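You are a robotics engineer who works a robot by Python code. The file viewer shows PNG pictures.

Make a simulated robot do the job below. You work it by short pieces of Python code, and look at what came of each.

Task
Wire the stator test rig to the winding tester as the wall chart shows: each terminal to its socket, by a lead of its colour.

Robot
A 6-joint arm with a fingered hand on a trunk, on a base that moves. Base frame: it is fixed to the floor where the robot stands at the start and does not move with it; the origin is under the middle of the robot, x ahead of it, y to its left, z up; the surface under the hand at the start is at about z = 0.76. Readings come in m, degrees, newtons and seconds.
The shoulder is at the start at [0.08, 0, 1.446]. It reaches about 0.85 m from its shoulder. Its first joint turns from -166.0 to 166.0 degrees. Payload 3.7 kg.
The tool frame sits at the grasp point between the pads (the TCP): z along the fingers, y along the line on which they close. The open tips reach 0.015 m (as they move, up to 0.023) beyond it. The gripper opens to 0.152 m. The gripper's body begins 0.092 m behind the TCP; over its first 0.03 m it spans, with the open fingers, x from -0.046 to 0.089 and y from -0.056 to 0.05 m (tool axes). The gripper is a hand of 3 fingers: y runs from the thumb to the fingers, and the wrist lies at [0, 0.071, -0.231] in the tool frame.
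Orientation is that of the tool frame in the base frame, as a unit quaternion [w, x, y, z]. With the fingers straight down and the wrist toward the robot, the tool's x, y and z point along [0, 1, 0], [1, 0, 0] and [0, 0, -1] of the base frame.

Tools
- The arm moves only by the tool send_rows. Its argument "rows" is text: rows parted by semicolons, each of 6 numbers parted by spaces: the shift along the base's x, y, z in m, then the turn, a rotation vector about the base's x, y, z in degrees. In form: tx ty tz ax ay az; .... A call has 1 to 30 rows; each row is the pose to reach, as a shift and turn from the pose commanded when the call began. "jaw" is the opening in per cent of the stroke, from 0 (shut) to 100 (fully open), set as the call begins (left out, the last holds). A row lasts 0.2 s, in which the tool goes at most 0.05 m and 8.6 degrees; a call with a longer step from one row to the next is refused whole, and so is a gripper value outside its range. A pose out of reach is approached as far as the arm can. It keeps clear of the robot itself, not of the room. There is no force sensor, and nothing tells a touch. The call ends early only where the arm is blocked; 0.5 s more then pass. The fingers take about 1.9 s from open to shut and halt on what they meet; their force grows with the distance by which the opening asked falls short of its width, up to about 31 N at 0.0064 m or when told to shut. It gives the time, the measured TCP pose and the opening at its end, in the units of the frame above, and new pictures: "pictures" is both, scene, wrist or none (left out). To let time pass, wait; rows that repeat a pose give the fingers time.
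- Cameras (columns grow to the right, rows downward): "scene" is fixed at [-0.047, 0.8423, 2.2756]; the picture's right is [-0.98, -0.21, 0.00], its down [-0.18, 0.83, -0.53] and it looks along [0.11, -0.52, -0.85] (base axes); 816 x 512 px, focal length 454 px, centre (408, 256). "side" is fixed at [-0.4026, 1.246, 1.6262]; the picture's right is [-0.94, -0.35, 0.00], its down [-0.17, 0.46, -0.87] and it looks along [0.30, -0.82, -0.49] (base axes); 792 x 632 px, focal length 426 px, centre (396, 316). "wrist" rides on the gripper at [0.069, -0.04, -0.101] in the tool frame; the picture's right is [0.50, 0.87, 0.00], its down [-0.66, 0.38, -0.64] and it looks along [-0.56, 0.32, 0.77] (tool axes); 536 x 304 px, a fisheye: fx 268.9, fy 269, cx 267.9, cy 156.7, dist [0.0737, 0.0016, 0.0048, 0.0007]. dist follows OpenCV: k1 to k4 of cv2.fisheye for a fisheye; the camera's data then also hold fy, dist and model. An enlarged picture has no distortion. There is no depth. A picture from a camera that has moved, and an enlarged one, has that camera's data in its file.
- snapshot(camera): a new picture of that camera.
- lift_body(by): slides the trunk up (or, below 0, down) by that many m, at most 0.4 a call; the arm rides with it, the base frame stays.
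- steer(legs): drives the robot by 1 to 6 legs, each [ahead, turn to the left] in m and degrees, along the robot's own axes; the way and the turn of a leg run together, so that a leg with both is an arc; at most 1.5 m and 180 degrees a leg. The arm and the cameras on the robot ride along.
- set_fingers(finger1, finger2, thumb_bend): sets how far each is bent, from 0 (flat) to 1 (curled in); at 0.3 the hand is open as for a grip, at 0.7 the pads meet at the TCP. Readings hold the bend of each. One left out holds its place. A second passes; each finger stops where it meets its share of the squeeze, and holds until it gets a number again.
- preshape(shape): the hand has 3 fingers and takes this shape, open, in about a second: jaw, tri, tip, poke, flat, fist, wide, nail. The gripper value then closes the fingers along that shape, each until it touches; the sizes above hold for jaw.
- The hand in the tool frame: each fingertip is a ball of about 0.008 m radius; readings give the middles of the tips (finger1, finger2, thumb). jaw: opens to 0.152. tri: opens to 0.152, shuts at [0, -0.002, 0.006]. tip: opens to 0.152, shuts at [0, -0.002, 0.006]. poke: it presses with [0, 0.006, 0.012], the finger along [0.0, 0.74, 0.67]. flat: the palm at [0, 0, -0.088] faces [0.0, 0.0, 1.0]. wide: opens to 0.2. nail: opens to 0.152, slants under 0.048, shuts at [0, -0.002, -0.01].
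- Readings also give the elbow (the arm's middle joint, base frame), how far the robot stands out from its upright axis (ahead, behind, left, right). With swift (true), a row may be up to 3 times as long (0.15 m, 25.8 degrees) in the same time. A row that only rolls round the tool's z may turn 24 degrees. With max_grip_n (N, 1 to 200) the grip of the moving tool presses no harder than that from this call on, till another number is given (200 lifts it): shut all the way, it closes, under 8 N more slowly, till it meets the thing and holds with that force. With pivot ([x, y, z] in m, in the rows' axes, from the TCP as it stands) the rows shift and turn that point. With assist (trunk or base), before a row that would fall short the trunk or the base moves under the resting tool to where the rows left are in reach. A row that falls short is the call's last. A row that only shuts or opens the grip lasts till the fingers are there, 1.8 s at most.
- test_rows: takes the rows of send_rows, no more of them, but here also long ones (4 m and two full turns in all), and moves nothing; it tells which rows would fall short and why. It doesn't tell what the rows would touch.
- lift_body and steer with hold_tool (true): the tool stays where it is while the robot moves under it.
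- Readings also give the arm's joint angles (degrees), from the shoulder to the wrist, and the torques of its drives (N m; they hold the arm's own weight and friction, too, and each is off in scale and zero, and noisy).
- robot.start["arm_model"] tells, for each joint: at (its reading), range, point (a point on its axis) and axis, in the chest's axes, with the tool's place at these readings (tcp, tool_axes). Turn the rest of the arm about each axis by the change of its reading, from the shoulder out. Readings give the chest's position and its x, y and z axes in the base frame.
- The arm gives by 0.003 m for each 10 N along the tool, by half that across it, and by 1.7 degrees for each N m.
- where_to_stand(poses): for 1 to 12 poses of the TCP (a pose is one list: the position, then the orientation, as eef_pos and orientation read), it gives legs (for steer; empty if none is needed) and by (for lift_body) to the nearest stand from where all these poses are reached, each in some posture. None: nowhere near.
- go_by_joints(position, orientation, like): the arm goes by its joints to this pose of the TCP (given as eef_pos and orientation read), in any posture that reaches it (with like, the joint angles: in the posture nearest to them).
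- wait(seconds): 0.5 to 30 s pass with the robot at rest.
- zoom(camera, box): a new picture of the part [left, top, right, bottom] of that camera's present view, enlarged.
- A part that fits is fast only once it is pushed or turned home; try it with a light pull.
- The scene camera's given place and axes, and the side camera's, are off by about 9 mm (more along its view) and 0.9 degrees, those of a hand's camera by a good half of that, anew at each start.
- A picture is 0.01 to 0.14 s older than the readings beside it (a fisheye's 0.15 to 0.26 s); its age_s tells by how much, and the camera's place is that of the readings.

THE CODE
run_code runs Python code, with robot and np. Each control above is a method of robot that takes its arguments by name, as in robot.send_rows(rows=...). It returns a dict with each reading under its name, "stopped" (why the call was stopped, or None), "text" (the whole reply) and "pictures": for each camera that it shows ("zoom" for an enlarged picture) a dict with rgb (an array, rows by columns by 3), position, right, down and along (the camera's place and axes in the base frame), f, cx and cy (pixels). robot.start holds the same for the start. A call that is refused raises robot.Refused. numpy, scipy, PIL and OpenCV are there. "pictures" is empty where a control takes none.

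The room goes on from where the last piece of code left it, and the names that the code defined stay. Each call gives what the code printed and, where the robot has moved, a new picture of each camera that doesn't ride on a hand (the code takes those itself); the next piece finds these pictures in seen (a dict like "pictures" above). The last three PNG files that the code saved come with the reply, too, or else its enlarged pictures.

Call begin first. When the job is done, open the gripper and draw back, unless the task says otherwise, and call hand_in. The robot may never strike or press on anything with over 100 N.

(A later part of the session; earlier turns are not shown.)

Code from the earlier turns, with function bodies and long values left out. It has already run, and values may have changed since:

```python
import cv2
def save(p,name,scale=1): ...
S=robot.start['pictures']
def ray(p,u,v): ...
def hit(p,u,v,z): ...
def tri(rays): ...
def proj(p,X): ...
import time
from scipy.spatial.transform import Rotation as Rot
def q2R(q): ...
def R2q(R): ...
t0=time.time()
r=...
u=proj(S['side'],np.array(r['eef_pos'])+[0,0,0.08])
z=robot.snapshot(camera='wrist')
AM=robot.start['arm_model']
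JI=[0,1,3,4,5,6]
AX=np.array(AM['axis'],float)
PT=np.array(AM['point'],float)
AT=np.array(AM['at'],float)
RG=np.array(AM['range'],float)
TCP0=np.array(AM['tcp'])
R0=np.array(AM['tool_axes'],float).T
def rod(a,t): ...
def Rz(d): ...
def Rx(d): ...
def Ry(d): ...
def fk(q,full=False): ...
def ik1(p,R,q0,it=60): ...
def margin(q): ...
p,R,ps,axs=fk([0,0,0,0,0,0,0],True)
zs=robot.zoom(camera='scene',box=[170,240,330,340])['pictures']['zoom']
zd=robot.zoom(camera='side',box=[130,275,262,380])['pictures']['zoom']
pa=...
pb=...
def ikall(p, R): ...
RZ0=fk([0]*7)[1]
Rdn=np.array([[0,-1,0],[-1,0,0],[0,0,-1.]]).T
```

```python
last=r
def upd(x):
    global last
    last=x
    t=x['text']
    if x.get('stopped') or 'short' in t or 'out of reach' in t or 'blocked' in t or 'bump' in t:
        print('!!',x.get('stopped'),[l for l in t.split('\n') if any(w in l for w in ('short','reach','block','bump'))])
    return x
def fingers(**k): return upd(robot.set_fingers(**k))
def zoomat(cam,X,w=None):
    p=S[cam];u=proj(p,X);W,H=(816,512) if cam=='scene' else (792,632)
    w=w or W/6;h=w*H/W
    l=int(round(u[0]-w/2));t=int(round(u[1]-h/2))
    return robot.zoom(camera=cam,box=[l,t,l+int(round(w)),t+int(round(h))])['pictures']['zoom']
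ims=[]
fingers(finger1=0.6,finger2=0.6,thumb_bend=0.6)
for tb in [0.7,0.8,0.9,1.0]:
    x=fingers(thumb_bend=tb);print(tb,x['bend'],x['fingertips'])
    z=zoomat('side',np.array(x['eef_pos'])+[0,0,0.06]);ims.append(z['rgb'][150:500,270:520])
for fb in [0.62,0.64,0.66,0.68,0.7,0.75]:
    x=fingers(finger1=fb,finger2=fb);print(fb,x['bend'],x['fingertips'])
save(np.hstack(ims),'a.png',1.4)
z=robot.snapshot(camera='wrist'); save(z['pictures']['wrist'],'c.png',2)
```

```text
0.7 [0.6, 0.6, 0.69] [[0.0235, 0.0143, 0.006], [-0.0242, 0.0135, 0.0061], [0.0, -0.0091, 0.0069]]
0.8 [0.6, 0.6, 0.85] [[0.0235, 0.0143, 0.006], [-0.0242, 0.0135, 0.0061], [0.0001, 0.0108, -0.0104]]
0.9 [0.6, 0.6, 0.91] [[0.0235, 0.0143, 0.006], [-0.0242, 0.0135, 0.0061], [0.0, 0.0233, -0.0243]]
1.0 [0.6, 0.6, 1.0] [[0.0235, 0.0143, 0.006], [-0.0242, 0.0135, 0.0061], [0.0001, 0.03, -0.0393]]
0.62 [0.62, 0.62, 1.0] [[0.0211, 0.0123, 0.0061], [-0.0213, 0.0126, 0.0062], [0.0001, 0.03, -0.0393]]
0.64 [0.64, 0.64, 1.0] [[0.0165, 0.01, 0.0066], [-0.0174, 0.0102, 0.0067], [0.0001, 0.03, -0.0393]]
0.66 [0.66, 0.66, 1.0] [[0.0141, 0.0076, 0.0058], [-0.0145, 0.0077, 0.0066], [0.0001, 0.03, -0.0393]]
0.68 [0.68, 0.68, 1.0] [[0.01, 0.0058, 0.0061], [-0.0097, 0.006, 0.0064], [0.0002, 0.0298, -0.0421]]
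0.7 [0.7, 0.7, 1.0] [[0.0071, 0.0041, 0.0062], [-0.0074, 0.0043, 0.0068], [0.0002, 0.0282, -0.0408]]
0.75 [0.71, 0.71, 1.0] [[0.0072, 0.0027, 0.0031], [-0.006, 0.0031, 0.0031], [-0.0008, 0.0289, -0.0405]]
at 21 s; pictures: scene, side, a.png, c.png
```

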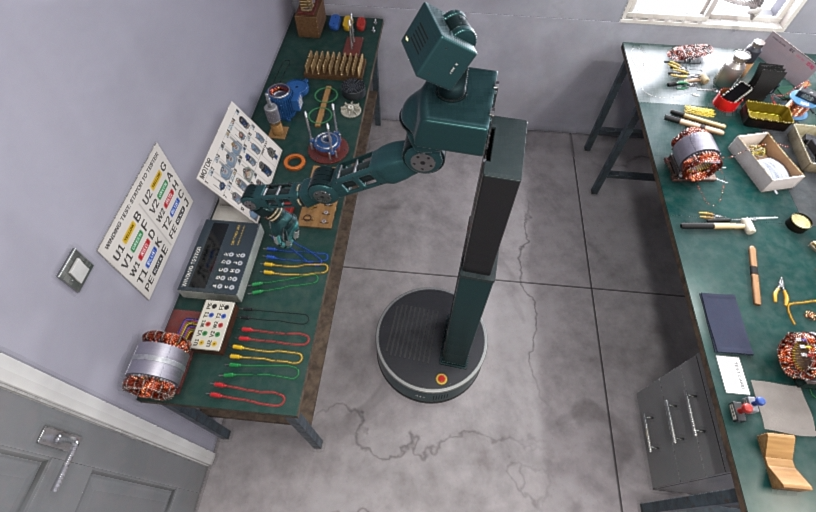

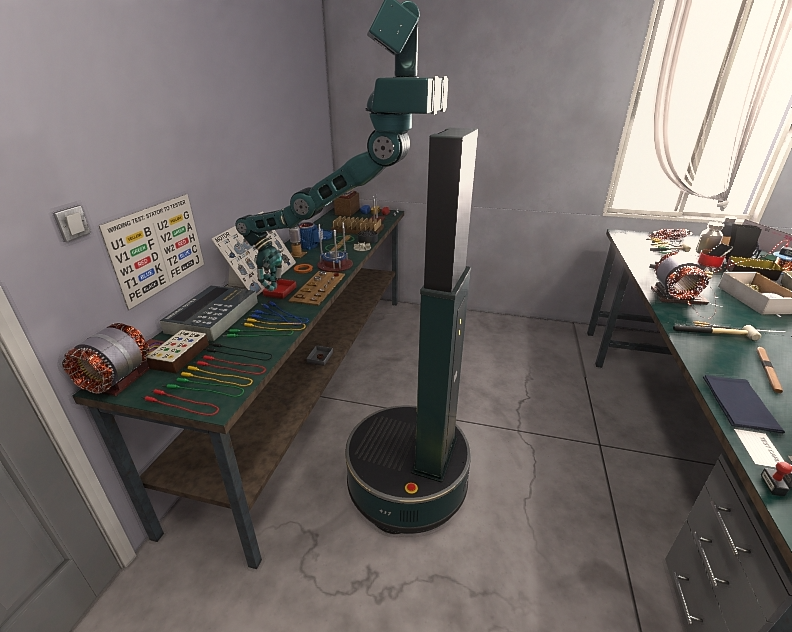

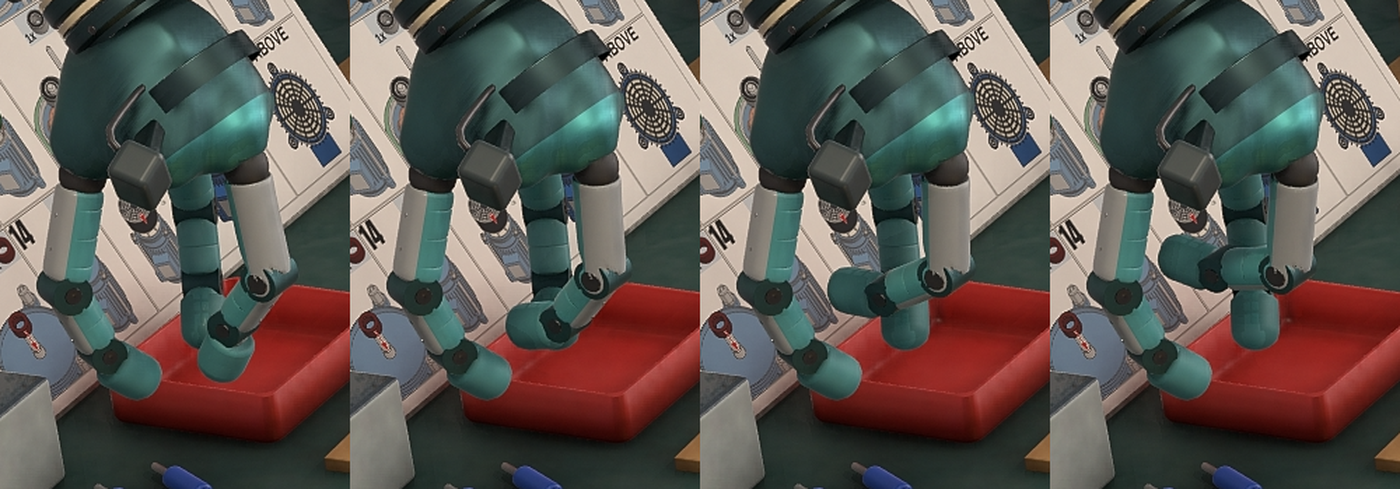

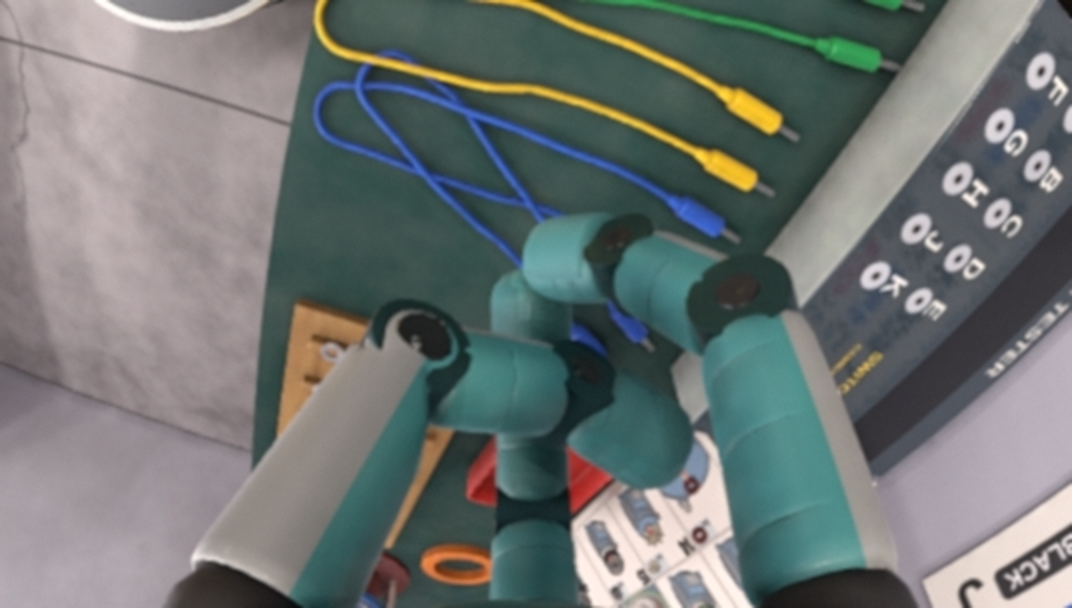

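```python
BA=6.4; RB=Rz(BA)
def B(u,v,z): return RB@np.array([u,v,z])
def toB(X): return RB.T@np.array(X)
for n,a,b in [('stator top',(160,355),(105,340)),('poster tl',(196,176),(211,237)),('poster tr',(233,102),None),('chart bl',(149,297),(129,309)),('chart tl',(98,250),(98,226)),('tablecorner',(297,417),(226,426)),('tableback',(135,402),(73,396))]:
    if b: X,e=tri([ray(S['scene'],*a),ray(S['side'],*b)]);print(n,toB(X),e[0])
# obstacles as boxes in bench frame
OBS=dict(table=([0.43,-1.75,0.70],[1.05,0.56,0.762]),wall=([0.97,-3,0],[2,3,3]),tester=([0.722,-0.17,0.7],[0.95,0.15,0.822]),rig=([0.725,0.17,0.7],[0.83,0.36,0.812]),
 stator=([0.78,0.31,0.7],[0.97,0.54,0.95]),poster=([0.74,-0.52,0.7],[0.97,-0.16,1.02]),motor=([0.58,-0.78,0.7],[0.75,-0.55,0.97]),housing=([0.78,-0.98,0.7],[0.97,-0.6,0.95]),shelf=([0.43,-1.75,0.0],[1.05,0.56,0.35]))
HAND=[((0,0,-0.115),0.052),((0.075,-0.043,-0.11),0.02),((0,0.015,-0.165),0.042),((0,0.045,-0.2),0.04),((0,0.071,-0.231),0.04)]
def spheres(q,chest,hd):
    p,R,ps,axs=fk(q,True);Rh=Rz(hd);out=[]
    for c,rr in HAND: out.append((chest+Rh@(p+R@np.array(c)),rr))
    for t in np.linspace(0,1,6)[1:]: out.append((chest+Rh@(ps[4]*(1-t)+ps[2]*t),0.04+0.015*t))
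    for t in np.linspace(0,1,6)[1:]: out.append((chest+Rh@(ps[2]*(1-t)+ps[1]*t),0.06))
    return out
def clearance(q,chest,hd,who=False):
    sp=spheres(q,chest,hd);C=np.array([s[0] for s in sp])@RB;rr=np.array([s[1] for s in sp]);best=(9,None)
    for n,(lo,hi) in OBS.items():
        d=np.linalg.norm(np.maximum(0,np.maximum(np.array(lo)-C,C-np.array(hi))),axis=1)-rr
        if d.min()<best[0]: best=(float(d.min()),n,int(d.argmin()))
    return best if who else best[0]
def chest():
    a=np.array(last['chest axes'])[0]; return np.array(last['chest position']),float(np.degrees(np.arctan2(a[1],a[0])))
def sols(p,R,ch=None,hd=None):
    if ch is None: ch,hd=chest()
    return [q for q in ikall(Rz(-hd)@(np.array(p)-ch),Rz(-hd)@R) if margin(q)>0]
def cur(): return np.array(last['eef_pos']),q2R(last['orientation'])
def rowstr(poses,p0,R0_):
    return ';'.join(' '.join('%.5f'%v for v in np.r_[p-p0,np.degrees(Rot.from_matrix(R@R0_.T).as_rotvec())]) for p,R in poses)
def follow(poses,**kw):
    # poses: absolute, dense enough
    p0,R0_=cur()
    while poses:
        n=0
        for p,R in poses[:30]:
            if np.degrees(np.linalg.norm(Rot.from_matrix(R@R0_.T).as_rotvec()))>170: break
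            n+=1
        x=upd(robot.send_rows(rows=rowstr(poses[:n],p0,R0_),**kw))
        p0,R0_=poses[n-1];poses=poses[n:]
        if x.get('stopped') or 'short by' in x['text']: return False
    return True
def lin(p0,R0_,p,R,step=0.03,ang=7):
    rv=Rot.from_matrix(R@R0_.T).as_rotvec();n=max(1,int(np.ceil(max(np.linalg.norm(p-p0)/step,np.degrees(np.linalg.norm(rv))/ang))))
    return [(p0+(p-p0)*t,Rot.from_rotvec(rv*t).as_matrix()@R0_) for t in np.arange(1,n+1)/n]
def check(poses,q0=None,ch=None,hd=None):
    if ch is None: ch,hd=chest()
    q=np.array(last['joint angles'] if q0 is None else q0,float);mm=999;mc=(9,);jump=0
    for p,R in poses:
        c=ikall(Rz(-hd)@(p-ch),Rz(-hd)@R)
        if not c: return dict(ok=False,why='reach')
        c=[q+(x-q+180)%360-180 for x in c];qn=min(c,key=lambda x:np.abs(x-q).sum());jump=max(jump,np.abs(qn-q).max());q=qn
        mm=min(mm,margin(q));mc=min(mc,clearance(q,ch,hd,True))
    return dict(ok=mm>0.5 and mc[0]>0.003 and jump<45,margin=round(mm,1),clear=mc,jump=round(jump),q=q.round(1))
def move(p,R=None,step=0.03,ang=7,force=False,**kw):
    p0,R0_=cur();R=R0_ if R is None else R;ps=lin(p0,R0_,np.array(p,float),R,step,ang);c=check(ps)
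    if not c['ok'] and not force: raise Exception('move refused '+str(c))
    return follow(ps,**kw)
def jpath(q0,q1,ch,hd,step=0.04,ang=7.5):
    q0=np.array(q0,float);q1=np.array(q1,float);out=[];Rh=Rz(hd);pl,Rl=fk(q0)
    N=int(np.abs(q1-q0).max())*2+4;prev=None
    for t in np.arange(1,N+1)/N:
        p,R=fk(q0+(q1-q0)*t)
        if prev is not None and (np.linalg.norm(p-pl)>step or np.degrees(np.linalg.norm(Rot.from_matrix(R@Rl.T).as_rotvec()))>ang):
            out.append((ch+Rh@prev[0],Rh@prev[1]));pl,Rl=prev
        prev=(p,R)
    out.append((ch+Rh@prev[0],Rh@prev[1]));return out
def jmove(p,R,zmin=0.87,**kw):
    ch,hd=chest();q0=np.array(last['joint angles']);c=sols(p,R)
    if not c: raise Exception('no ik')
    q1=min(c,key=lambda x:np.abs(x-q0).sum());ps=jpath(q0,q1,ch,hd);ck=check(ps)
    lo=min(x[0][2] for x in ps)
    if not ck['ok'] or lo<zmin: raise Exception('jmove refused %s %.3f'%(ck,lo))
    return follow(ps,**kw)
CP=np.array([0.069,-0.04,-0.101]);w0=S['wrist'];Rs=q2R(robot.start['orientation'])
CR=Rs.T@np.array([w0['right'],w0['down'],w0['along']]).T;print(CR, Rs.T@(w0['position']-np.array(robot.start['eef_pos'])))
def viewposes(target,dist,az,el,up=12):
    # camera looks at target from azimuth az (deg, bench frame; direction from the target to the camera), elevation el; list by roll
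    d=-RB@np.array([np.cos(np.radians(az))*np.cos(np.radians(el)),np.sin(np.radians(az))*np.cos(np.radians(el)),np.sin(np.radians(el))])
    a=np.cross(d,[0.01,0.02,1]);a/=np.linalg.norm(a);Rc0=np.array([a,np.cross(d,a),d]).T;out=[];ch,hd=chest()
    for roll in range(0,360,10):
        R=Rc0@Rz(roll)@Rx(-up)@CR.T;p=np.array(target)-d*dist-R@CP
        for q in sols(p,R):
            if margin(q)>5 and clearance(q,ch,hd)>0.03 and p[2]>0.885: out.append((p,R,q,roll))
    return out
for az,el in [(180,60),(180,85),(90,55),(-90,55),(135,60),(-135,60)]:
    v=viewposes(B(0.775,0.16,0.82),0.25,az,el);print(az,el,[x[3] for x in v])
```

```text
stator top [0.8592 0.4293 0.9258] 0.0021925197123703194
poster tl [ 0.9183 -0.2106  1.034 ] 0.007382240121316621
chart bl [0.9767 0.226  0.9101] 0.007010800048785492
chart tl [0.9697 0.2361 1.2148] 0.00493281975357233
tablecorner [0.4286 0.53   0.7629] 0.009326601291619475
tableback [0.9626 0.5326 0.7669] 0.012574466607232835
[[ 0.4999 -0.6632 -0.557 ]
 [ 0.8661  0.382   0.3224]
 [-0.0011 -0.6437  0.7653]] [ 0.0688 -0.0397 -0.0995]
180 60 [0, 10, 340, 350]
180 85 []
90 55 []
-90 55 []
135 60 [290, 290, 300, 300]
-135 60 [60, 60, 70, 80, 90, 90, 100, 100]
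at 21 s; pictures: none, as the robot has not moved
```

```python
for n,a,b in [('shelf corner',(0,0),None)]: pass
def graspR(third,gam,axis,side):
    # tool orientation with plug axis 'axis' (pin direction) and the third finger on 'side' (unit, perpendicular to axis)
    T=Rz(0 if third=='thumb' else 120);g=np.radians(gam)
    a=T@np.array([0,-np.sin(g),np.cos(g)]);s=T@np.array([0,-np.cos(g),-np.sin(g)])
    A=np.array([a,s,np.cross(a,s)]).T;W=np.array([axis,side,np.cross(axis,side)]).T
    return W@A.T, T@np.array([0,0.0085,0.006])
UP=np.array([0,0,1.])
def pickpose(third,gam,X,az):
    R,g=graspR(third,gam,RB@Rz(az)@np.array([1.,0,0]),UP);return X-R@g,R
def inspose(third,gam,X,lam):
    R,g=graspR(third,gam,-UP,RB@Rz(lam)@np.array([1.,0,0]));return X-R@g,R
for third in ['thumb','finger1']:
  for ub in [0.1,0.0]:
    print('=====',third,ub)
    for zs_ in [1.4,1.25,1.1,0.95]:
        s=''
        for dv in np.arange(-0.4,0.41,0.1):
            ch=B(ub,0,zs_);c=[(margin(q),q) for q in sols(*pickpose(third,35,B(0.675,dv,0.77),0),ch,BA) if clearance(q,ch,BA)>0]
            s+='%4s'%(int(max(x[0] for x in c)) if c else '-')
        s+='  | ins '
        for lam in range(0,360,30):
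            ch=B(ub,0,zs_);c=[(margin(q),q) for q in sols(*inspose(third,35,B(0.797,0.15,0.86),lam),ch,BA) if clearance(q,ch,BA)>0]
            s+='%4s'%(int(max(x[0] for x in c)) if c else '-')
        print(zs_,s)
z=robot.zoom(camera='side',box=[130,380,480,600])['pictures']['zoom'];save(z,'a.png')
```

```text
===== thumb 0.1
1.4    -   -   -   -   -   -   -   -   -  | ins    -   -   -   -   -   -   -   -   -   -   -   -
1.25    -  55  58  50   -  50  58  55   -  | ins    -   -   -   -   -  18   7   8  20   -   -   -
1.1   58  54  38  28   -  28  38  54  58  | ins    -   -   -   -   -   -   -   -   -   -   -   -
0.95   40   -   -   -   -   -   -   -  40  | ins    -   -   -   -   -   -   -   -   -   -   -   -
===== thumb 0.0
1.4    -   -   -   -   -   -   -   -   -  | ins    -   -   -   -   -   -   -   -   -   -   -   -
1.25    -   -  41  34   -  34  41   -   -  | ins    -   -   -   -   -   -   -   -   -   -   -   -
1.1   34  67  50  28   -  28  50  67  34  | ins    -   -   -   -   -   -   -   -   -   -   -   -
0.95   51  31  16   4   -   4  16  31  51  | ins    -   -   -   -   -   -   -   -   -   -   -   -
===== finger1 0.1
1.4    -   -   -  42  54  55  46   -   -  | ins    -   -   -   -   -   -   -  42  17   -   -   -
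1.25    -  20  19  25  34  43  52  59  56  | ins    -   -   -   -   -   -  40  53   6  30   -   -
1.1    7   -   -   3   9  16  23  30  40  | ins    -   -   -   -   -   9  26  39  11   7   -   -
0.95    -   -   -   -   -   -   -   -   -  | ins    -   -   -   -   -   3  16   -  16   -   -   -
===== finger1 0.0
1.4    -   -   -   -   -   -   -   -   -  | ins    -   -   -   -   -   -   -   -   -   -   -   -
1.25    -   -  35  35  41  49  58  47   -  | ins    -   -   -   -   -   -   -  36   -   -   -   -
1.1    -  15  12  14  18  24  31  40  53  | ins    -   -   -   -   -   -  39  47   6   -   -   -
0.95    -   1   -   -   0   3  10  19  32  | ins    -   -   -   -   -   -  34  41   8   -   -   -
at 21 s; pictures: a.png
```

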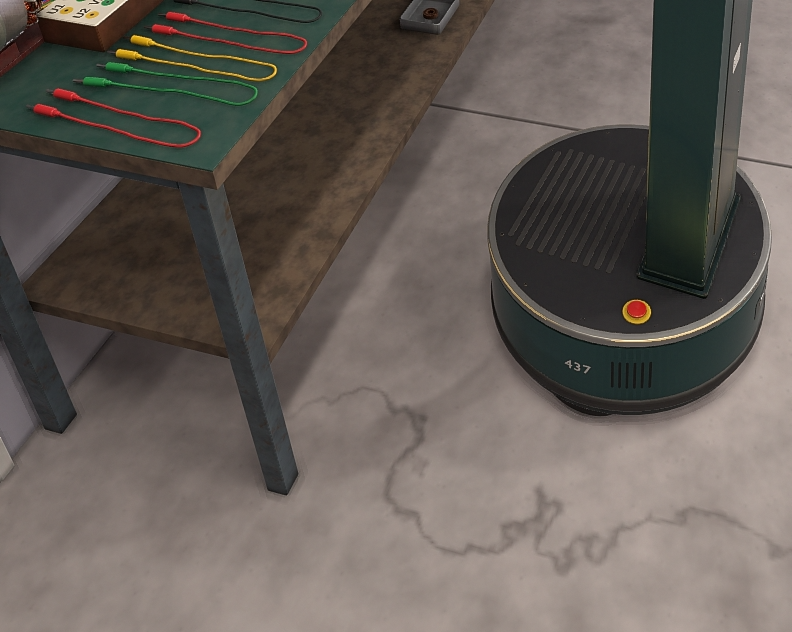

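```python
z=robot.zoom(camera='scene',box=[280,270,520,420])['pictures']['zoom'];save(z,'a.png')
print(toB(hit(S['side'],255,567,0)),toB(hit(S['scene'],318,447,0)))
for third in ['thumb','finger1']:
  for ub in [0.16]:
    print('=====',third,ub)
    for zs_ in [1.45,1.35,1.25,1.15]:
        s=''
        for dv in np.arange(-0.4,0.41,0.1):
            ch=B(ub,0,zs_);c=[(margin(q),q) for q in sols(*pickpose(third,35,B(0.675,dv,0.77),0),ch,BA) if clearance(q,ch,BA)>0]
            s+='%4s'%(int(max(x[0] for x in c)) if c else '-')
        for dv in [-0.17,0.0,0.18]:
          s+='  | '
          for lam in range(90,300,30):
            ch=B(ub,0,zs_);c=[(margin(q),q) for q in sols(*inspose(third,35,B(0.797,dv,0.86),lam),ch,BA) if clearance(q,ch,BA)>0]
            s+='%3s'%(int(max(x[0] for x in c)) if c else '-')
        print(zs_,s)
ch=B(0.16,0,1.3)
for third in ['thumb','finger1']:
  for dv in [-0.3,-0.1,0.1,0.3]: print(third,dv,[q.round() for q in sols(*pickpose(third,35,B(0.675,dv,0.77),0),ch,BA)])
  for lam in [120,150,180,210,240,270]: print(third,'lam',lam,[q.round() for q in sols(*inspose(third,35,B(0.797,0,0.86),lam),ch,BA)])
```

```text
[0.4845 0.4943 0.    ] [0.5035 0.5049 0.    ]
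===== thumb 0.16
1.45    -   -   -   -   -   -   -   -   -  |   -  -  -  -  -  -  -  |   -  - 21 35 21  -  -  |   -  -  -  -  -  -  -
1.35    -   -  42  25   -  25  42   -   -  |   - 22  -  -  -  -  -  |   - 23 12  9 12 23  -  |   -  - 26 16 15 23  -
1.25   30  58  59  50   -  50  59  58  30  |  15  1  -  -  -  -  -  |  16  2  -  -  -  2 16  |   -  -  4  -  -  2 15
1.15   52  53  37  28   -  28  37  53  52  |   -  -  -  -  -  -  -  |   0  -  -  -  -  -  0  |   -  -  -  -  -  -  -
===== finger1 0.16
1.45    -   -   -  33  47  49  38   -   -  |   -  -  -  -  -  -  -  |   -  -  - 49 44 20  -  |   -  -  -  - 42 32  -
1.35    -  15  29  35  47  60  66  65  35  |   -  -  -  -  -  -  -  |   -  - 29 58 31 15  -  |   -  -  - 42 69  6 38
1.25    -  11  12  20  31  37  42  54  64  |   - 13  -  -  -  -  -  |   -  1 19 44 29  -  -  |   -  - 10 32 51 10 15
1.15    3   -   -   5  14  20  26  36  44  |   -  5  -  -  -  -  -  |   -  - 12 30 28  -  -  |   -  -  3 22 38 15  1
thumb -0.3 [array([ 56.,  17.,   0.,  51., 109., -61.,  62.])]
thumb -0.1 [array([ 26.,  -8.,   0.,  83., 126., -33.,  51.]), array([  26.,   -8.,    0.,   83.,  -54.,   33., -129.])]
thumb 0.1 [array([ -26.,   -8.,    0.,   83., -126.,  -33.,  -51.]), array([-26.,  -8.,   0.,  83.,  54.,  33., 129.])]
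thumb 0.3 [array([ -56.,   17.,    0.,   51., -109.,  -61.,  -62.])]
thumb lam 120 [array([  -8.,   43.,    0.,   59.,    5., -103.,   69.])]
thumb lam 150 [array([  -5.,   35.,    0.,   73.,    3., -112.,   36.])]
thumb lam 180 []
thumb lam 210 [array([   5.,   35.,    0.,   73.,   -3., -112.,  -36.])]
thumb lam 240 [array([   8.,   43.,    0.,   59.,   -5., -103.,  -69.])]
thumb lam 270 [array([  9.,  57.,   0.,  29.,  -5., -85., -98.])]
finger1 -0.3 [array([ 54.,  29.,   0.,  52.,  44., -94., -13.])]
finger1 -0.1 [array([ 31.,   2.,   0.,  91.,  45., -87.,  12.])]
finger1 0.1 [array([ -8.,  -5.,   0.,  99.,  33., -62.,  44.])]
finger1 0.3 [array([-42.,  10.,   0.,  81.,   9., -47.,  81.])]
finger1 lam 120 []
finger1 lam 150 [array([-18.,  29.,   0.,  71., -63., -91., -67.])]
finger1 lam 180 [array([ -9.,  16.,   0.,  91., -47., -64., -95.])]
finger1 lam 210 [array([   5.,   15.,    0.,   94.,   -4.,  -45., -142.])]
finger1 lam 240 [array([ 16.,  24.,   0.,  79.,  42., -54., 166.]), array([  16.,   24.,    0.,   79., -138.,   54.,  -14.])]
finger1 lam 270 [array([ 19.,  45.,   0.,  40.,  64., -71., 128.])]
at 21 s; pictures: a.png
```

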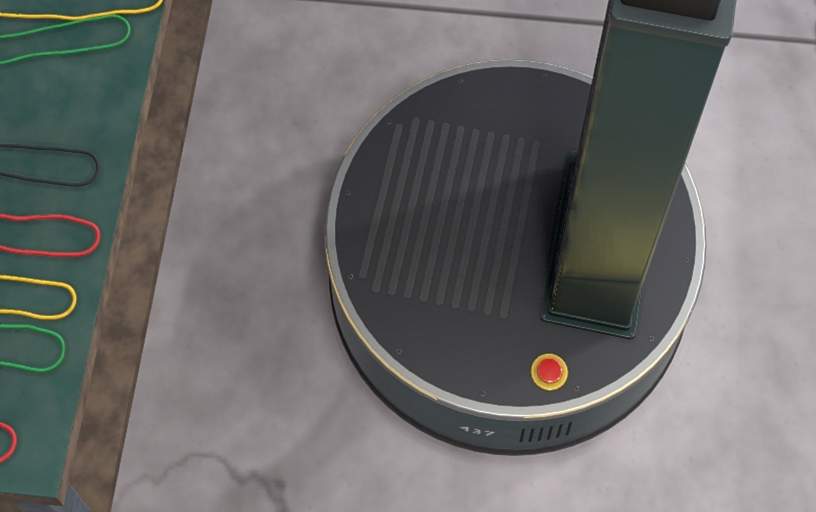

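```python
fingers(finger1=0.5,finger2=0.5);fingers(thumb_bend=0.5)
upd(robot.preshape(shape='tip'))
x=upd(robot.steer(legs=[[0,34],[0.17,0],[0,-27.6]]));print(x['text'])
print(toB([*x['robot x, y, heading'][:2],0]))
```

```text
t: 29.5
eef_pos: [0.6732, 0.1888, 0.9248]
orientation: [0.0, 0.666, 0.746, 0.0]
gripper_width: 0.1508
shape: tip
bend: [0.3, 0.3, 0.3]
fingertips: [[0.0728, 0.0421, 0.0056], [-0.0736, 0.0421, 0.0058], [-0.0001, -0.084, 0.006]]
joint angles: [-3.8, 50.3, 0.0, 25.5, 2.7, -115.7, 4.1]
joint torques: [0.1, 20.88, -0.09, 4.68, 0.38, -0.27, 0.09]
elbow: [0.5006, 0.1539, 1.2532]
trunk travel left (down, up): [-0.806, 0.034]
robot x, y, heading: [0.1406, 0.0942, 6.4]
stands out: [0.662, 0.268, 0.304, 0.304]
chest position: [0.141, 0.0939, 1.4455]
chest axes: [[0.9937, 0.1123, -0.0003], [-0.1123, 0.9937, 0.0002], [0.0003, -0.0002, 1.0]]
[0.1502 0.0779 0.    ]
at 30 s; pictures: scene, side
```

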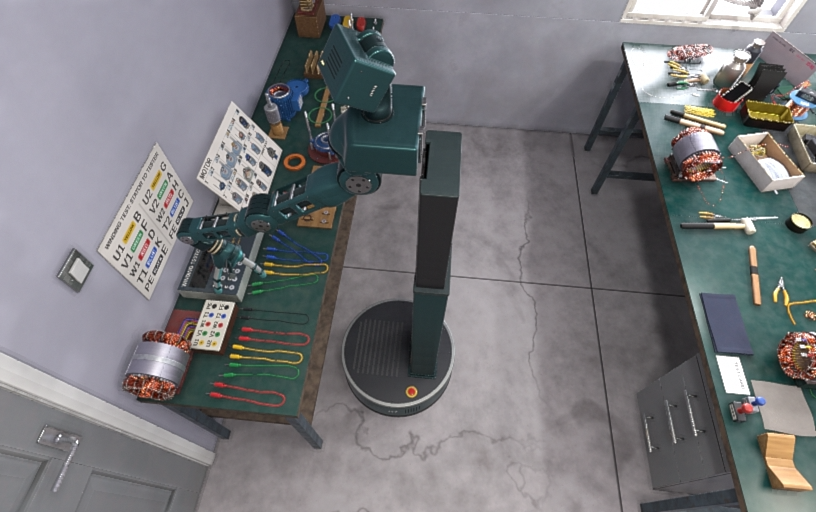

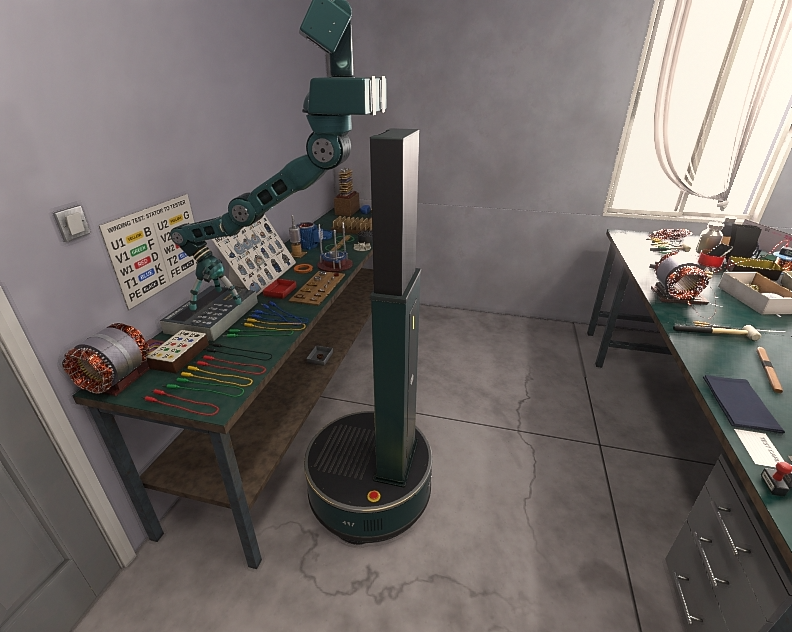

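```python
def wz(box):
    x=robot.zoom(camera='wrist',box=[int(round(b)) for b in box]);p=x['pictures']['zoom'];p['tool']=cur();return p
def wsnap():
    x=robot.snapshot(camera='wrist');p=x['pictures']['wrist'];p['tool']=cur();return p
def goview(target,dist,az,el,up=12):
    v=viewposes(target,dist,az,el,up);q0=np.array(last['joint angles'])
    v.sort(key=lambda x:np.abs(x[2]-q0).sum()-2*min(margin(x[2]),20))
    for c in v:
        try: jmove(c[0],c[1]);return c
        except Exception as e: err=e
    raise Exception('no view %d'%len(v))
c=goview(B(0.775,0.15,0.82),0.25,180,60);print(c[2],last['joint angles'],last['eef_pos'],c[0],last['chest position'])
robot.wait(seconds=0.5)
w=wsnap();save(w,'a.png',2)
z=wz([118,15,418,185]);save(z,'b.png',2);print({k:v for k,v in z.items() if k!='rgb'},z['rgb'].shape);print({k:v for k,v in w.items() if k!='rgb'})
```

```text
[  -2.2149   49.1841    0.       31.4261   -1.5711 -109.0228  -28.6475] [-2.3, 47.5, 0.0, 35.0, -1.7, -110.9, -28.4] [0.7071, 0.2168, 0.9365] [0.7093 0.2164 0.9359] [0.1407, 0.0939, 1.4455]
{'position': array([0.627 , 0.2231, 1.0372]), 'right': array([0.4434, 0.8437, 0.3026]), 'down': array([ 0.626 , -0.5332,  0.5692]), 'along': array([ 0.6416, -0.0629, -0.7645]), 'f': 406.2, 'cx': 267.5, 'cy': 371.0, 'age_s': 0.231, 'tool': (array([0.7071, 0.2168, 0.9365]), array([[-0.5526,  0.8289,  0.0871],
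       [ 0.8087,  0.508 ,  0.2966],
       [ 0.2016,  0.2343, -0.951 ]]))} (536, 536, 3)
{'position': array([0.627 , 0.2231, 1.0372]), 'right': array([0.4434, 0.8437, 0.3026]), 'down': array([ 0.626 , -0.5332,  0.5692]), 'along': array([ 0.6416, -0.0629, -0.7645]), 'f': 268.9, 'cx': 267.9, 'cy': 156.7, 'fy': 269.0, 'dist': array([0.0737, 0.0016, 0.0048, 0.0007]), 'model': 'fisheye', 'age_s': 0.231, 'tool': (array([0.7071, 0.2168, 0.9365]), array([[-0.5526,  0.8289,  0.0871],
       [ 0.8087,  0.508 ,  0.2966],
       [ 0.2016,  0.2343, -0.951 ]]))}
at 31 s; pictures: scene, side, a.png, b.png
```

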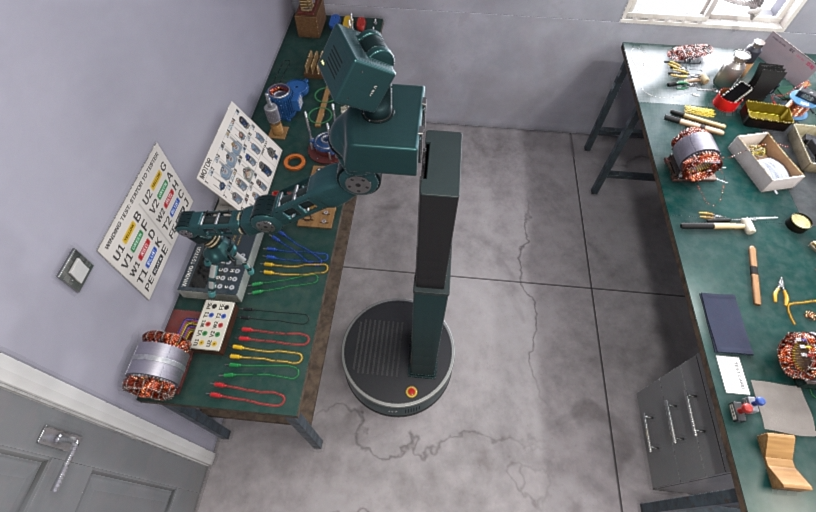

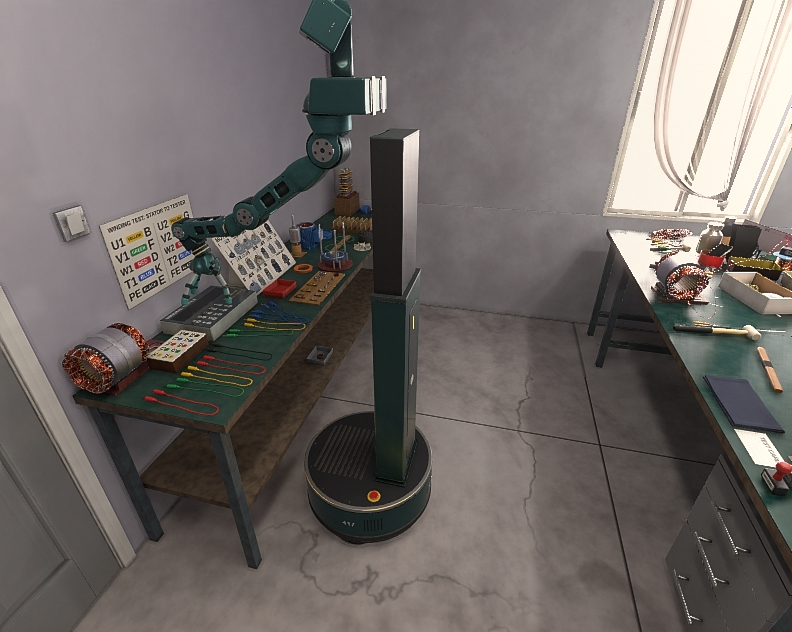

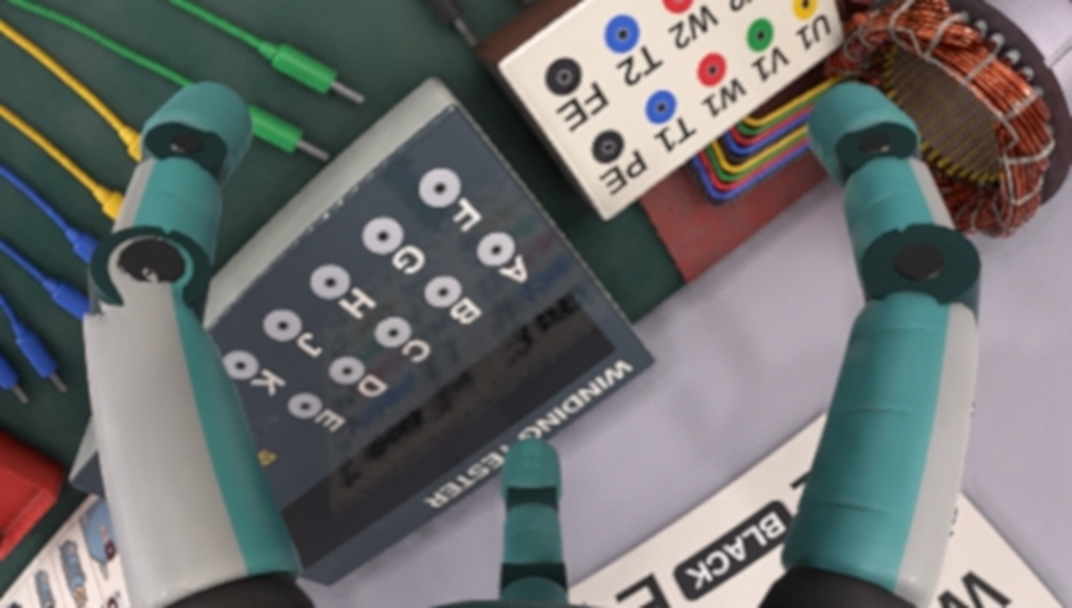

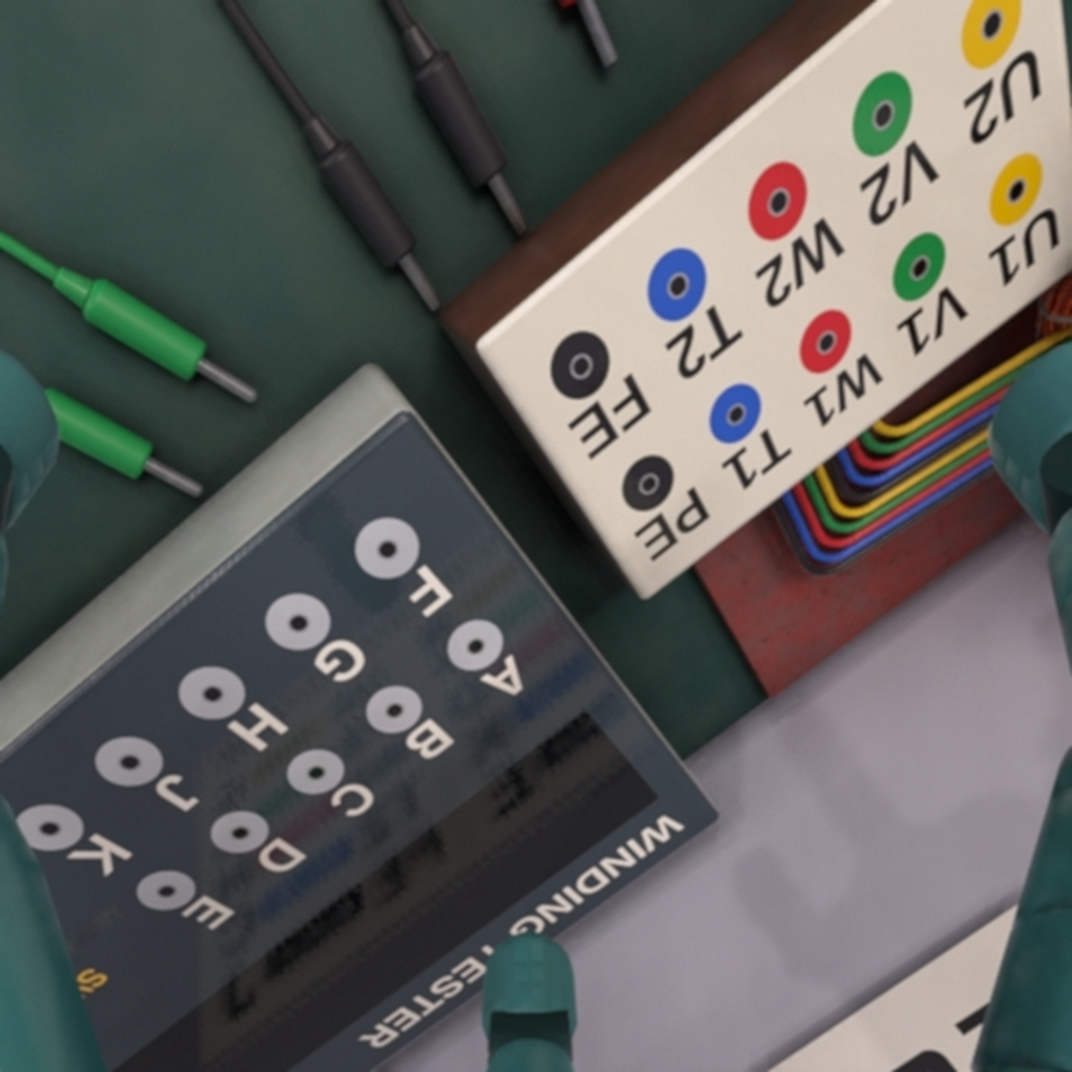

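```python
from scipy.optimize import least_squares
from scipy import ndimage as ndi
SOCK={}
for i,(a,b,c_,d) in enumerate(zip('ABCDE','FGHJK',['U1','V1','W1','T1','PE'],['U2','V2','W2','T2','FE'])):
    SOCK[a]=B(0.797,0.1195-0.034*i,0.82);SOCK[b]=B(0.752,0.1195-0.034*i,0.82)
    SOCK[c_]=B(0.796,0.331-0.034*i,0.81);SOCK[d]=B(0.751,0.331-0.034*i,0.81)
def projN(p,X):
    X=X-np.array(p['position']);z=X@np.array(p['along'])
    return np.stack([p['cx']+p['f']*(X@np.array(p['right']))/z,p['cy']+p['f']*(X@np.array(p['down']))/z],-1)
def rect(p,C,half,res,hv=None):
    # top-down patch on the plane of C; rows: -u (up = away from robot), cols: -v
    hv=hv or half;a=np.arange(-half,half+res/2,res);b=np.arange(-hv,hv+res/2,res);U,V=np.meshgrid(-a,-b,indexing='ij')
    X=np.array(C)+U[...,None]*RB[:,0]+V[...,None]*RB[:,1];uv=projN(p,X).astype(np.float32)
    return cv2.remap(p['rgb'],uv[...,0],uv[...,1],cv2.INTER_CUBIC,borderMode=cv2.BORDER_CONSTANT),X,uv
RS=0.0095
def findsock(p,C,search=0.010,res=0.00025):
    half=RS+search+0.003;im,X,uv=rect(p,C,half,res);H,W=p['rgb'].shape[:2]
    f=ndi.gaussian_filter(im.astype(float),(1.5,1.5,0));gy,gx=np.gradient(f,axis=(0,1));G=np.sqrt((gx**2+gy**2).sum(-1));G=np.minimum(G,np.percentile(G,93))
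    n=int((RS+0.002)/res);yy,xx=np.mgrid[-n:n+1,-n:n+1];rr=np.hypot(yy,xx)*res
    T=np.exp(-((rr-RS)/0.0006)**2)+np.exp(-((rr-0.0026)/0.0006)**2)-0.7*np.exp(-((rr-0.006)/0.0012)**2)
    M=cv2.matchTemplate(G.astype(np.float32),T.astype(np.float32),cv2.TM_CCORR);i,j=np.unravel_index(M.argmax(),M.shape);c=np.array([i+n,j+n],float)
    th=np.linspace(0,2*np.pi,48,endpoint=False);d=np.stack([np.sin(th),np.cos(th)],1);rs=np.arange(RS-0.002,RS+0.002,res/4)/res
    P=c+d[:,None,:]*rs[None,:,None];prof=np.stack([ndi.map_coordinates(f[...,k],[P[...,0],P[...,1]],order=3,mode='nearest') for k in range(3)],-1)
    g=np.linalg.norm(np.gradient(prof,axis=1),axis=-1);re=rs[g.argmax(1)]
    s=least_squares(lambda x:d@x[:2]+x[2]-re,[0,0,RS/res],loss='soft_l1',f_scale=0.5);c=c+s.x[:2];inl=(np.abs(s.fun)*res<0.0004).mean()
    Xc=X[0,0]-c[0]*res*RB[:,0]-c[1]*res*RB[:,1];px=projN(p,Xc)
    if not(10<px[0]<W-10 and 10<px[1]<H-10): inl=0
    return Xc,px,s.x[2]*res,inl
for k in SOCK:
    Xc,px,rad,inl=findsock(z,SOCK[k]);print(k,(toB(Xc)-toB(SOCK[k]))*1000,round(rad*1000,2),round(inl,2))
views=[z]
for az,el,dist,v in [(180,80,0.24,0.15),(135,60,0.25,0.2),(110,60,0.25,0.1),(180,45,0.27,0.15),(-135,60,0.25,0.15),(-110,65,0.25,0.2),(-150,75,0.22,0.25),(-160,50,0.22,0.05),(160,70,0.22,0.05)]:
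    try:
        c=goview(B(0.775,v,0.82),dist,az,el);robot.wait(seconds=0.5)
        u=proj(wsnap(),B(0.775,v,0.82));views.append(wz([u[0]-140,max(0,u[1]-80),u[0]+140,u[1]+80]))
        print(az,el,last['joint angles'],(np.array(last['eef_pos'])-c[0])*1000)
    except Exception as e: print(az,el,e)
save(np.vstack([np.hstack([cv2.resize(v['rgb'],(300,300)) for v in (views+views)[i:i+4]]) for i in (1,5)]),'a.png')
```

```text
A [-6.9899 -4.3367  0.    ] 9.04 0.15
F [-5.7645 -5.0921  0.    ] 9.95 0.31
U1 [ 4.9926 -5.1024  0.    ] 9.69 0.27
U2 [7.6548 4.3564 0.    ] 9.98 0.25
B [-5.6351  5.6024  0.    ] 9.0 0.33
G [-9.3074 -7.3909  0.    ] 9.64 0.27
V1 [ 4.0221 -4.2054  0.    ] 9.29 0.23
V2 [ 7.6578 -3.5523  0.    ] 9.67 0.21
C [-4.7373  0.9767  0.    ] 9.49 0.25
H [-4.1509 -2.4215  0.    ] 10.07 0.27
W1 [-4.9711 -5.2867  0.    ] 9.42 0.31
W2 [  0.5232 -11.3874   0.    ] 8.85 0.29
D [ 1.3285 -2.3413  0.    ] 9.5 0.4
J [9.9144 2.1966 0.    ] 10.33 0.27
T1 [-1.2927  2.1363  0.    ] 8.99 0.33
T2 [1.5308 4.0816 0.    ] 8.91 0.27
E [-4.9548  8.228   0.    ] 9.42 0.35
K [-10.8013  -5.9459   0.    ] 9.18 0.23
PE [-1.8123  6.9155  0.    ] 9.6 0.33
FE [0.7718 7.4007 0.    ] 9.54 0.27
180 80 [12.0, 39.3, 0.0, 38.3, 51.5, -100.6, 26.7] [-0.0685 -0.1043  0.9843]
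135 60 [-10.8, 40.6, 0.0, 48.7, 22.0, -107.2, 28.0] [ 0.7908  1.3339 -1.415 ]
110 60 [-1.9, 44.1, 0.0, 42.5, 23.4, -105.7, 36.6] [ 0.0675 -1.3895 -0.4418]
180 45 [11.1, 14.8, 0.0, 81.7, 30.6, -107.6, -9.3] [ 0.6639  1.5338 -0.7213]
-135 60 [25.3, 23.4, 0.0, 42.5, 82.1, -94.0, 21.9] [-0.0719 -1.0121  2.342 ]
-110 65 [17.0, 24.8, 0.0, 45.9, 85.0, -85.1, 42.0] [-0.2736  0.5353 -0.3628]
-150 75 [3.7, 28.1, 0.0, 46.5, 66.6, -83.5, 33.1] [ 0.6765  0.2884 -0.4018]
-160 50 [4.6, 39.0, 0.0, 46.5, -23.6, -92.6, -67.5] [-0.7597 -0.5947  1.4675]
160 70 [-22.0, 33.8, 0.0, 33.9, -82.2, -68.5, -87.8] [-0.0398 -1.7649 -0.0792]
at 56 s; pictures: scene, side, a.png
```

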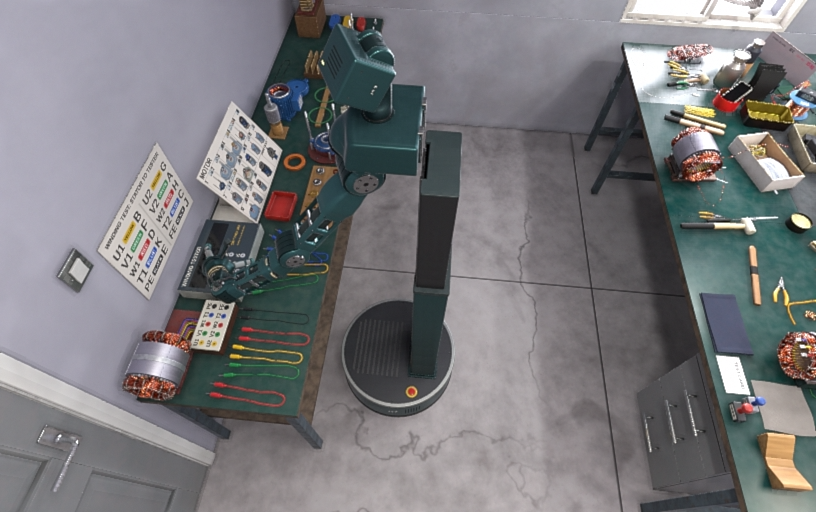

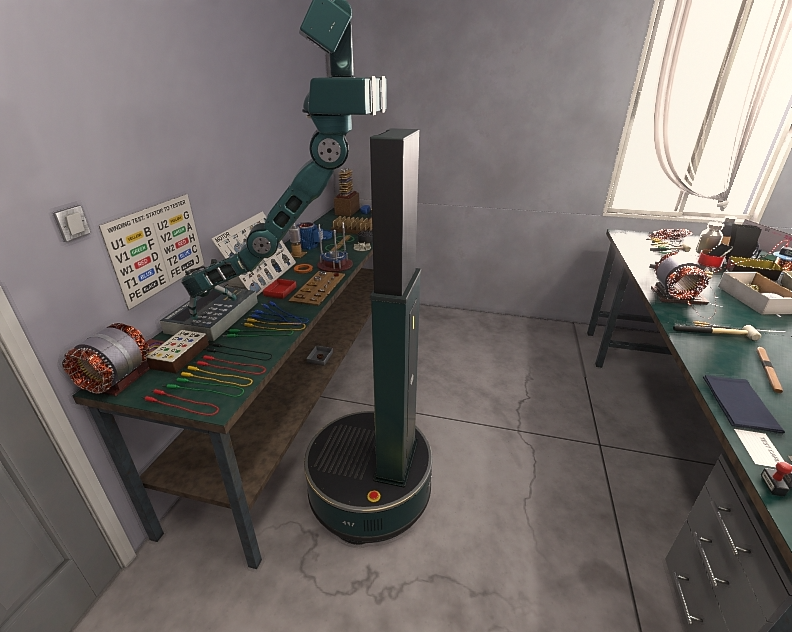

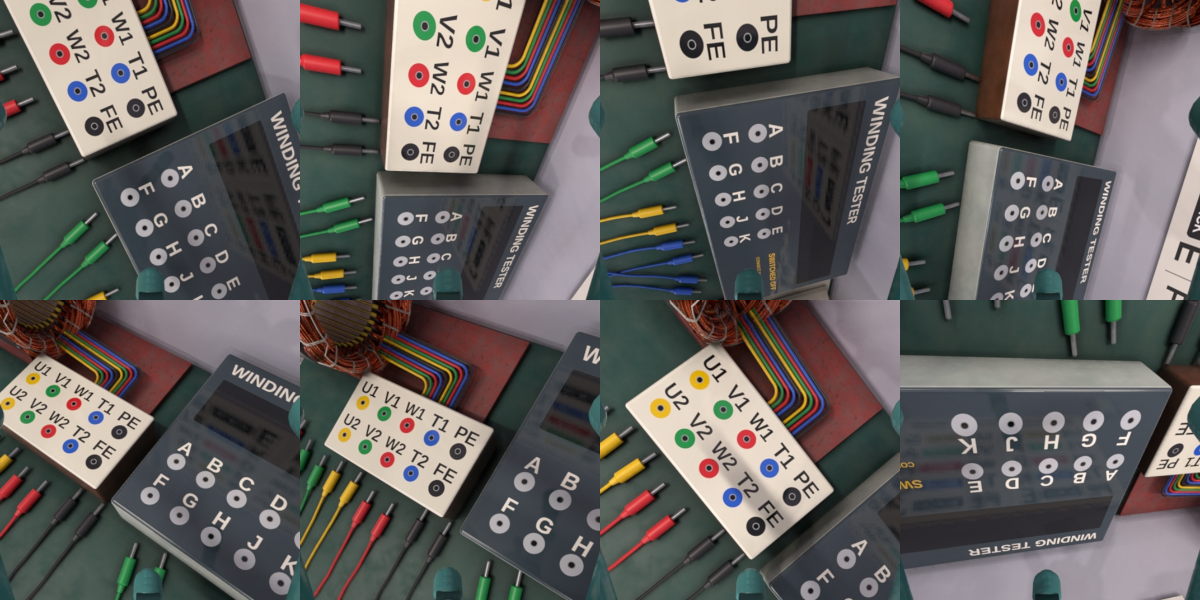

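```python
s=536/300
for k,a,b in [('F',(387,549),(150,195)),('A',(475,646),(176,161)),('PE',(647,483),(120,131)),('FE',(580,366),(94,162)),('U1',(1016,190),(33,79))]:
    X,e=tri([ray(views[0],a[0]/2,a[1]/2),ray(views[5],b[0]*s,b[1]*s)]);print(k,toB(X),e[0],toB(X)-toB(SOCK[k]))
    if k=='F': dF=X-SOCK[k]
for k in SOCK: SOCK[k]=SOCK[k]+dF
obs=[]
for i,v in enumerate(views):
    n=0
    for k in SOCK:
        Xc,px,rad,inl=findsock(v,SOCK[k])
        if inl>0.85: obs.append((i,k,px,rad));n+=1
    print(i,n)
print(np.median([o[3] for o in obs]))
```

```text
F [0.7392 0.1228 0.8265] 0.0030559481830397563 [-0.0128  0.0033  0.0065]
A [0.7803 0.1228 0.8277] 0.003294763375764529 [-0.0167  0.0033  0.0077]
PE [0.7795 0.1935 0.8182] 0.003965798350469958 [-0.0165 -0.0015  0.0082]
FE [0.7373 0.1934 0.8184] 0.002748903504632634 [-0.0137 -0.0016  0.0084]
U1 [0.7747 0.3157 0.8254] 0.003348715656392345 [-0.0213 -0.0153  0.0154]
0 16
1 13
2 10
3 11
4 14
5 17
6 15
7 13
8 10
9 10
0.008573676108140277
at 56 s; pictures: none, as the robot has not moved
```

```python
RS=0.0088
def camR(p):
    R=np.array([p['right'],p['down'],p['along']]).T;U,_,Vt=np.linalg.svd(R);return U@Vt
for v in views: print(v['tool'][1].T@(v['position']-v['tool'][0]),np.degrees(Rot.from_matrix(CR.T@v['tool'][1].T@camR(v)).as_rotvec()))
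def fixcam(p,d):
    R=camR(p);q=dict(p);q['position']=np.array(p['position'])+R@d[:3];R2=R@Rot.from_rotvec(d[3:6]).as_matrix()
    q['right'],q['down'],q['along']=R2.T;return q
NAMES=[list('ABCDE'),list('FGHJK'),['U1','V1','W1','T1','PE'],['U2','V2','W2','T2','FE']]
def grid(g):
    out={}
    for b in range(2):
        u,v,z_,a,pit,gap=g[6*b:6*b+6];Rg=Rz(BA+np.degrees(a))
        for r_ in range(2):
            for i,k in enumerate(NAMES[2*b+r_]): out[k]=B(u,v,z_)+Rg@np.array([-gap*r_,-pit*i,0])
    return out
g0=np.r_[0.783,0.123,0.825,0,0.034,0.043,0.782,0.329,0.815,0,0.034,0.043]
def resid(x,obs,nv,sp=0.0005,sr=0.001):
    G=grid(x[:12]);cams=[fixcam(fixcam(views[i],x[12:18]),x[18+6*i:24+6*i]) for i in range(nv)]
    r_=[(projN(cams[i],G[k])-px)/0.3 for i,k,px,_ in obs]
    pr=(x[18:].reshape(-1,6)/np.r_[[sp]*3,[sr]*3]).ravel()
    return np.r_[np.concatenate(r_),pr,x[12:15]/0.005,x[15:18]/0.01]
x=np.r_[g0,np.zeros(6+6*len(views))]
for it in range(2):
    sol=least_squares(resid,x,args=(obs,len(views)),loss='soft_l1',x_scale=1e-3);x=sol.x
    print(x[:12],x[12:15]*1000,np.degrees(x[15:18]),np.sqrt(np.mean(sol.fun[:2*len(obs)]**2))*0.3,len(obs))
    SOCK=grid(x[:12]);obs=[]
    for i,v in enumerate(views):
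        vv=fixcam(fixcam(v,x[12:18]),x[18+6*i:24+6*i])
        for k in SOCK:
            Xc,px,rad,inl=findsock(vv,SOCK[k],0.002)
            if inl>0.85: obs.append((i,k,px,rad))
print(np.c_[x[18:].reshape(-1,6)[:,:3]*1000,np.degrees(x[18:].reshape(-1,6)[:,3:])].round(2));print(np.median([o[3] for o in obs]))
XB=x.copy()
```

```text
[ 0.0697 -0.0396 -0.1009] [-0.0939 -0.1569  0.0038]
[ 0.0705 -0.0397 -0.0994] [-0.0797  0.1038 -0.0265]
[ 0.0687 -0.0398 -0.1005] [ 0.1594 -0.1973  0.0088]
[ 0.071  -0.0397 -0.1012] [ 0.0401 -0.0628 -0.2887]
[ 0.0696 -0.0387 -0.1008] [-0.2459 -0.3109 -0.0693]
[ 0.0698 -0.0408 -0.1017] [ 0.1696  0.019  -0.0597]
[ 0.0707 -0.0412 -0.101 ] [-0.1612  0.2118 -0.0751]
[ 0.0701 -0.0385 -0.1008] [ 0.0395 -0.1996 -0.0484]
[ 0.0685 -0.0402 -0.1002] [-0.2064 -0.0564  0.0587]
[ 0.0679 -0.0401 -0.1016] [-0.0186 -0.0709  0.0098]
[0.7869 0.1213 0.8191 0.0026 0.034  0.0439 0.7854 0.3314 0.8092 0.0021 0.0339 0.0438] [-0.8309  2.3035 -3.2309] [-0.2285  0.9158  0.1701] 0.061141918645930216 129
[0.7869 0.1213 0.8191 0.0016 0.034  0.0439 0.7855 0.3314 0.8092 0.0017 0.0339 0.0438] [-0.8303  2.1691 -3.2185] [-0.2641  0.9159  0.2085] 0.05025172096747917 144
[[ 0.17  0.06  0.38 -0.04 -0.01 -0.01]
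 [-0.17  0.15 -0.12  0.02 -0.03  0.02]
 [ 0.48  0.87 -0.24 -0.05  0.07 -0.04]
 [-0.34 -0.1   0.02 -0.01 -0.01 -0.01]
 [ 0.09 -0.39 -0.33  0.05  0.02  0.04]
 [ 0.46 -0.02  1.01  0.    0.01  0.02]
 [ 0.26 -0.33  1.07  0.    0.01 -0.01]
 [-0.48  0.4  -0.14 -0.03 -0.01  0.01]
 [-0.04 -0.19 -0.48  0.02 -0.   -0.  ]
 [-0.46 -0.05 -0.16  0.02 -0.02 -0.  ]]
0.009128363222011594
at 56 s; pictures: none, as the robot has not moved
```

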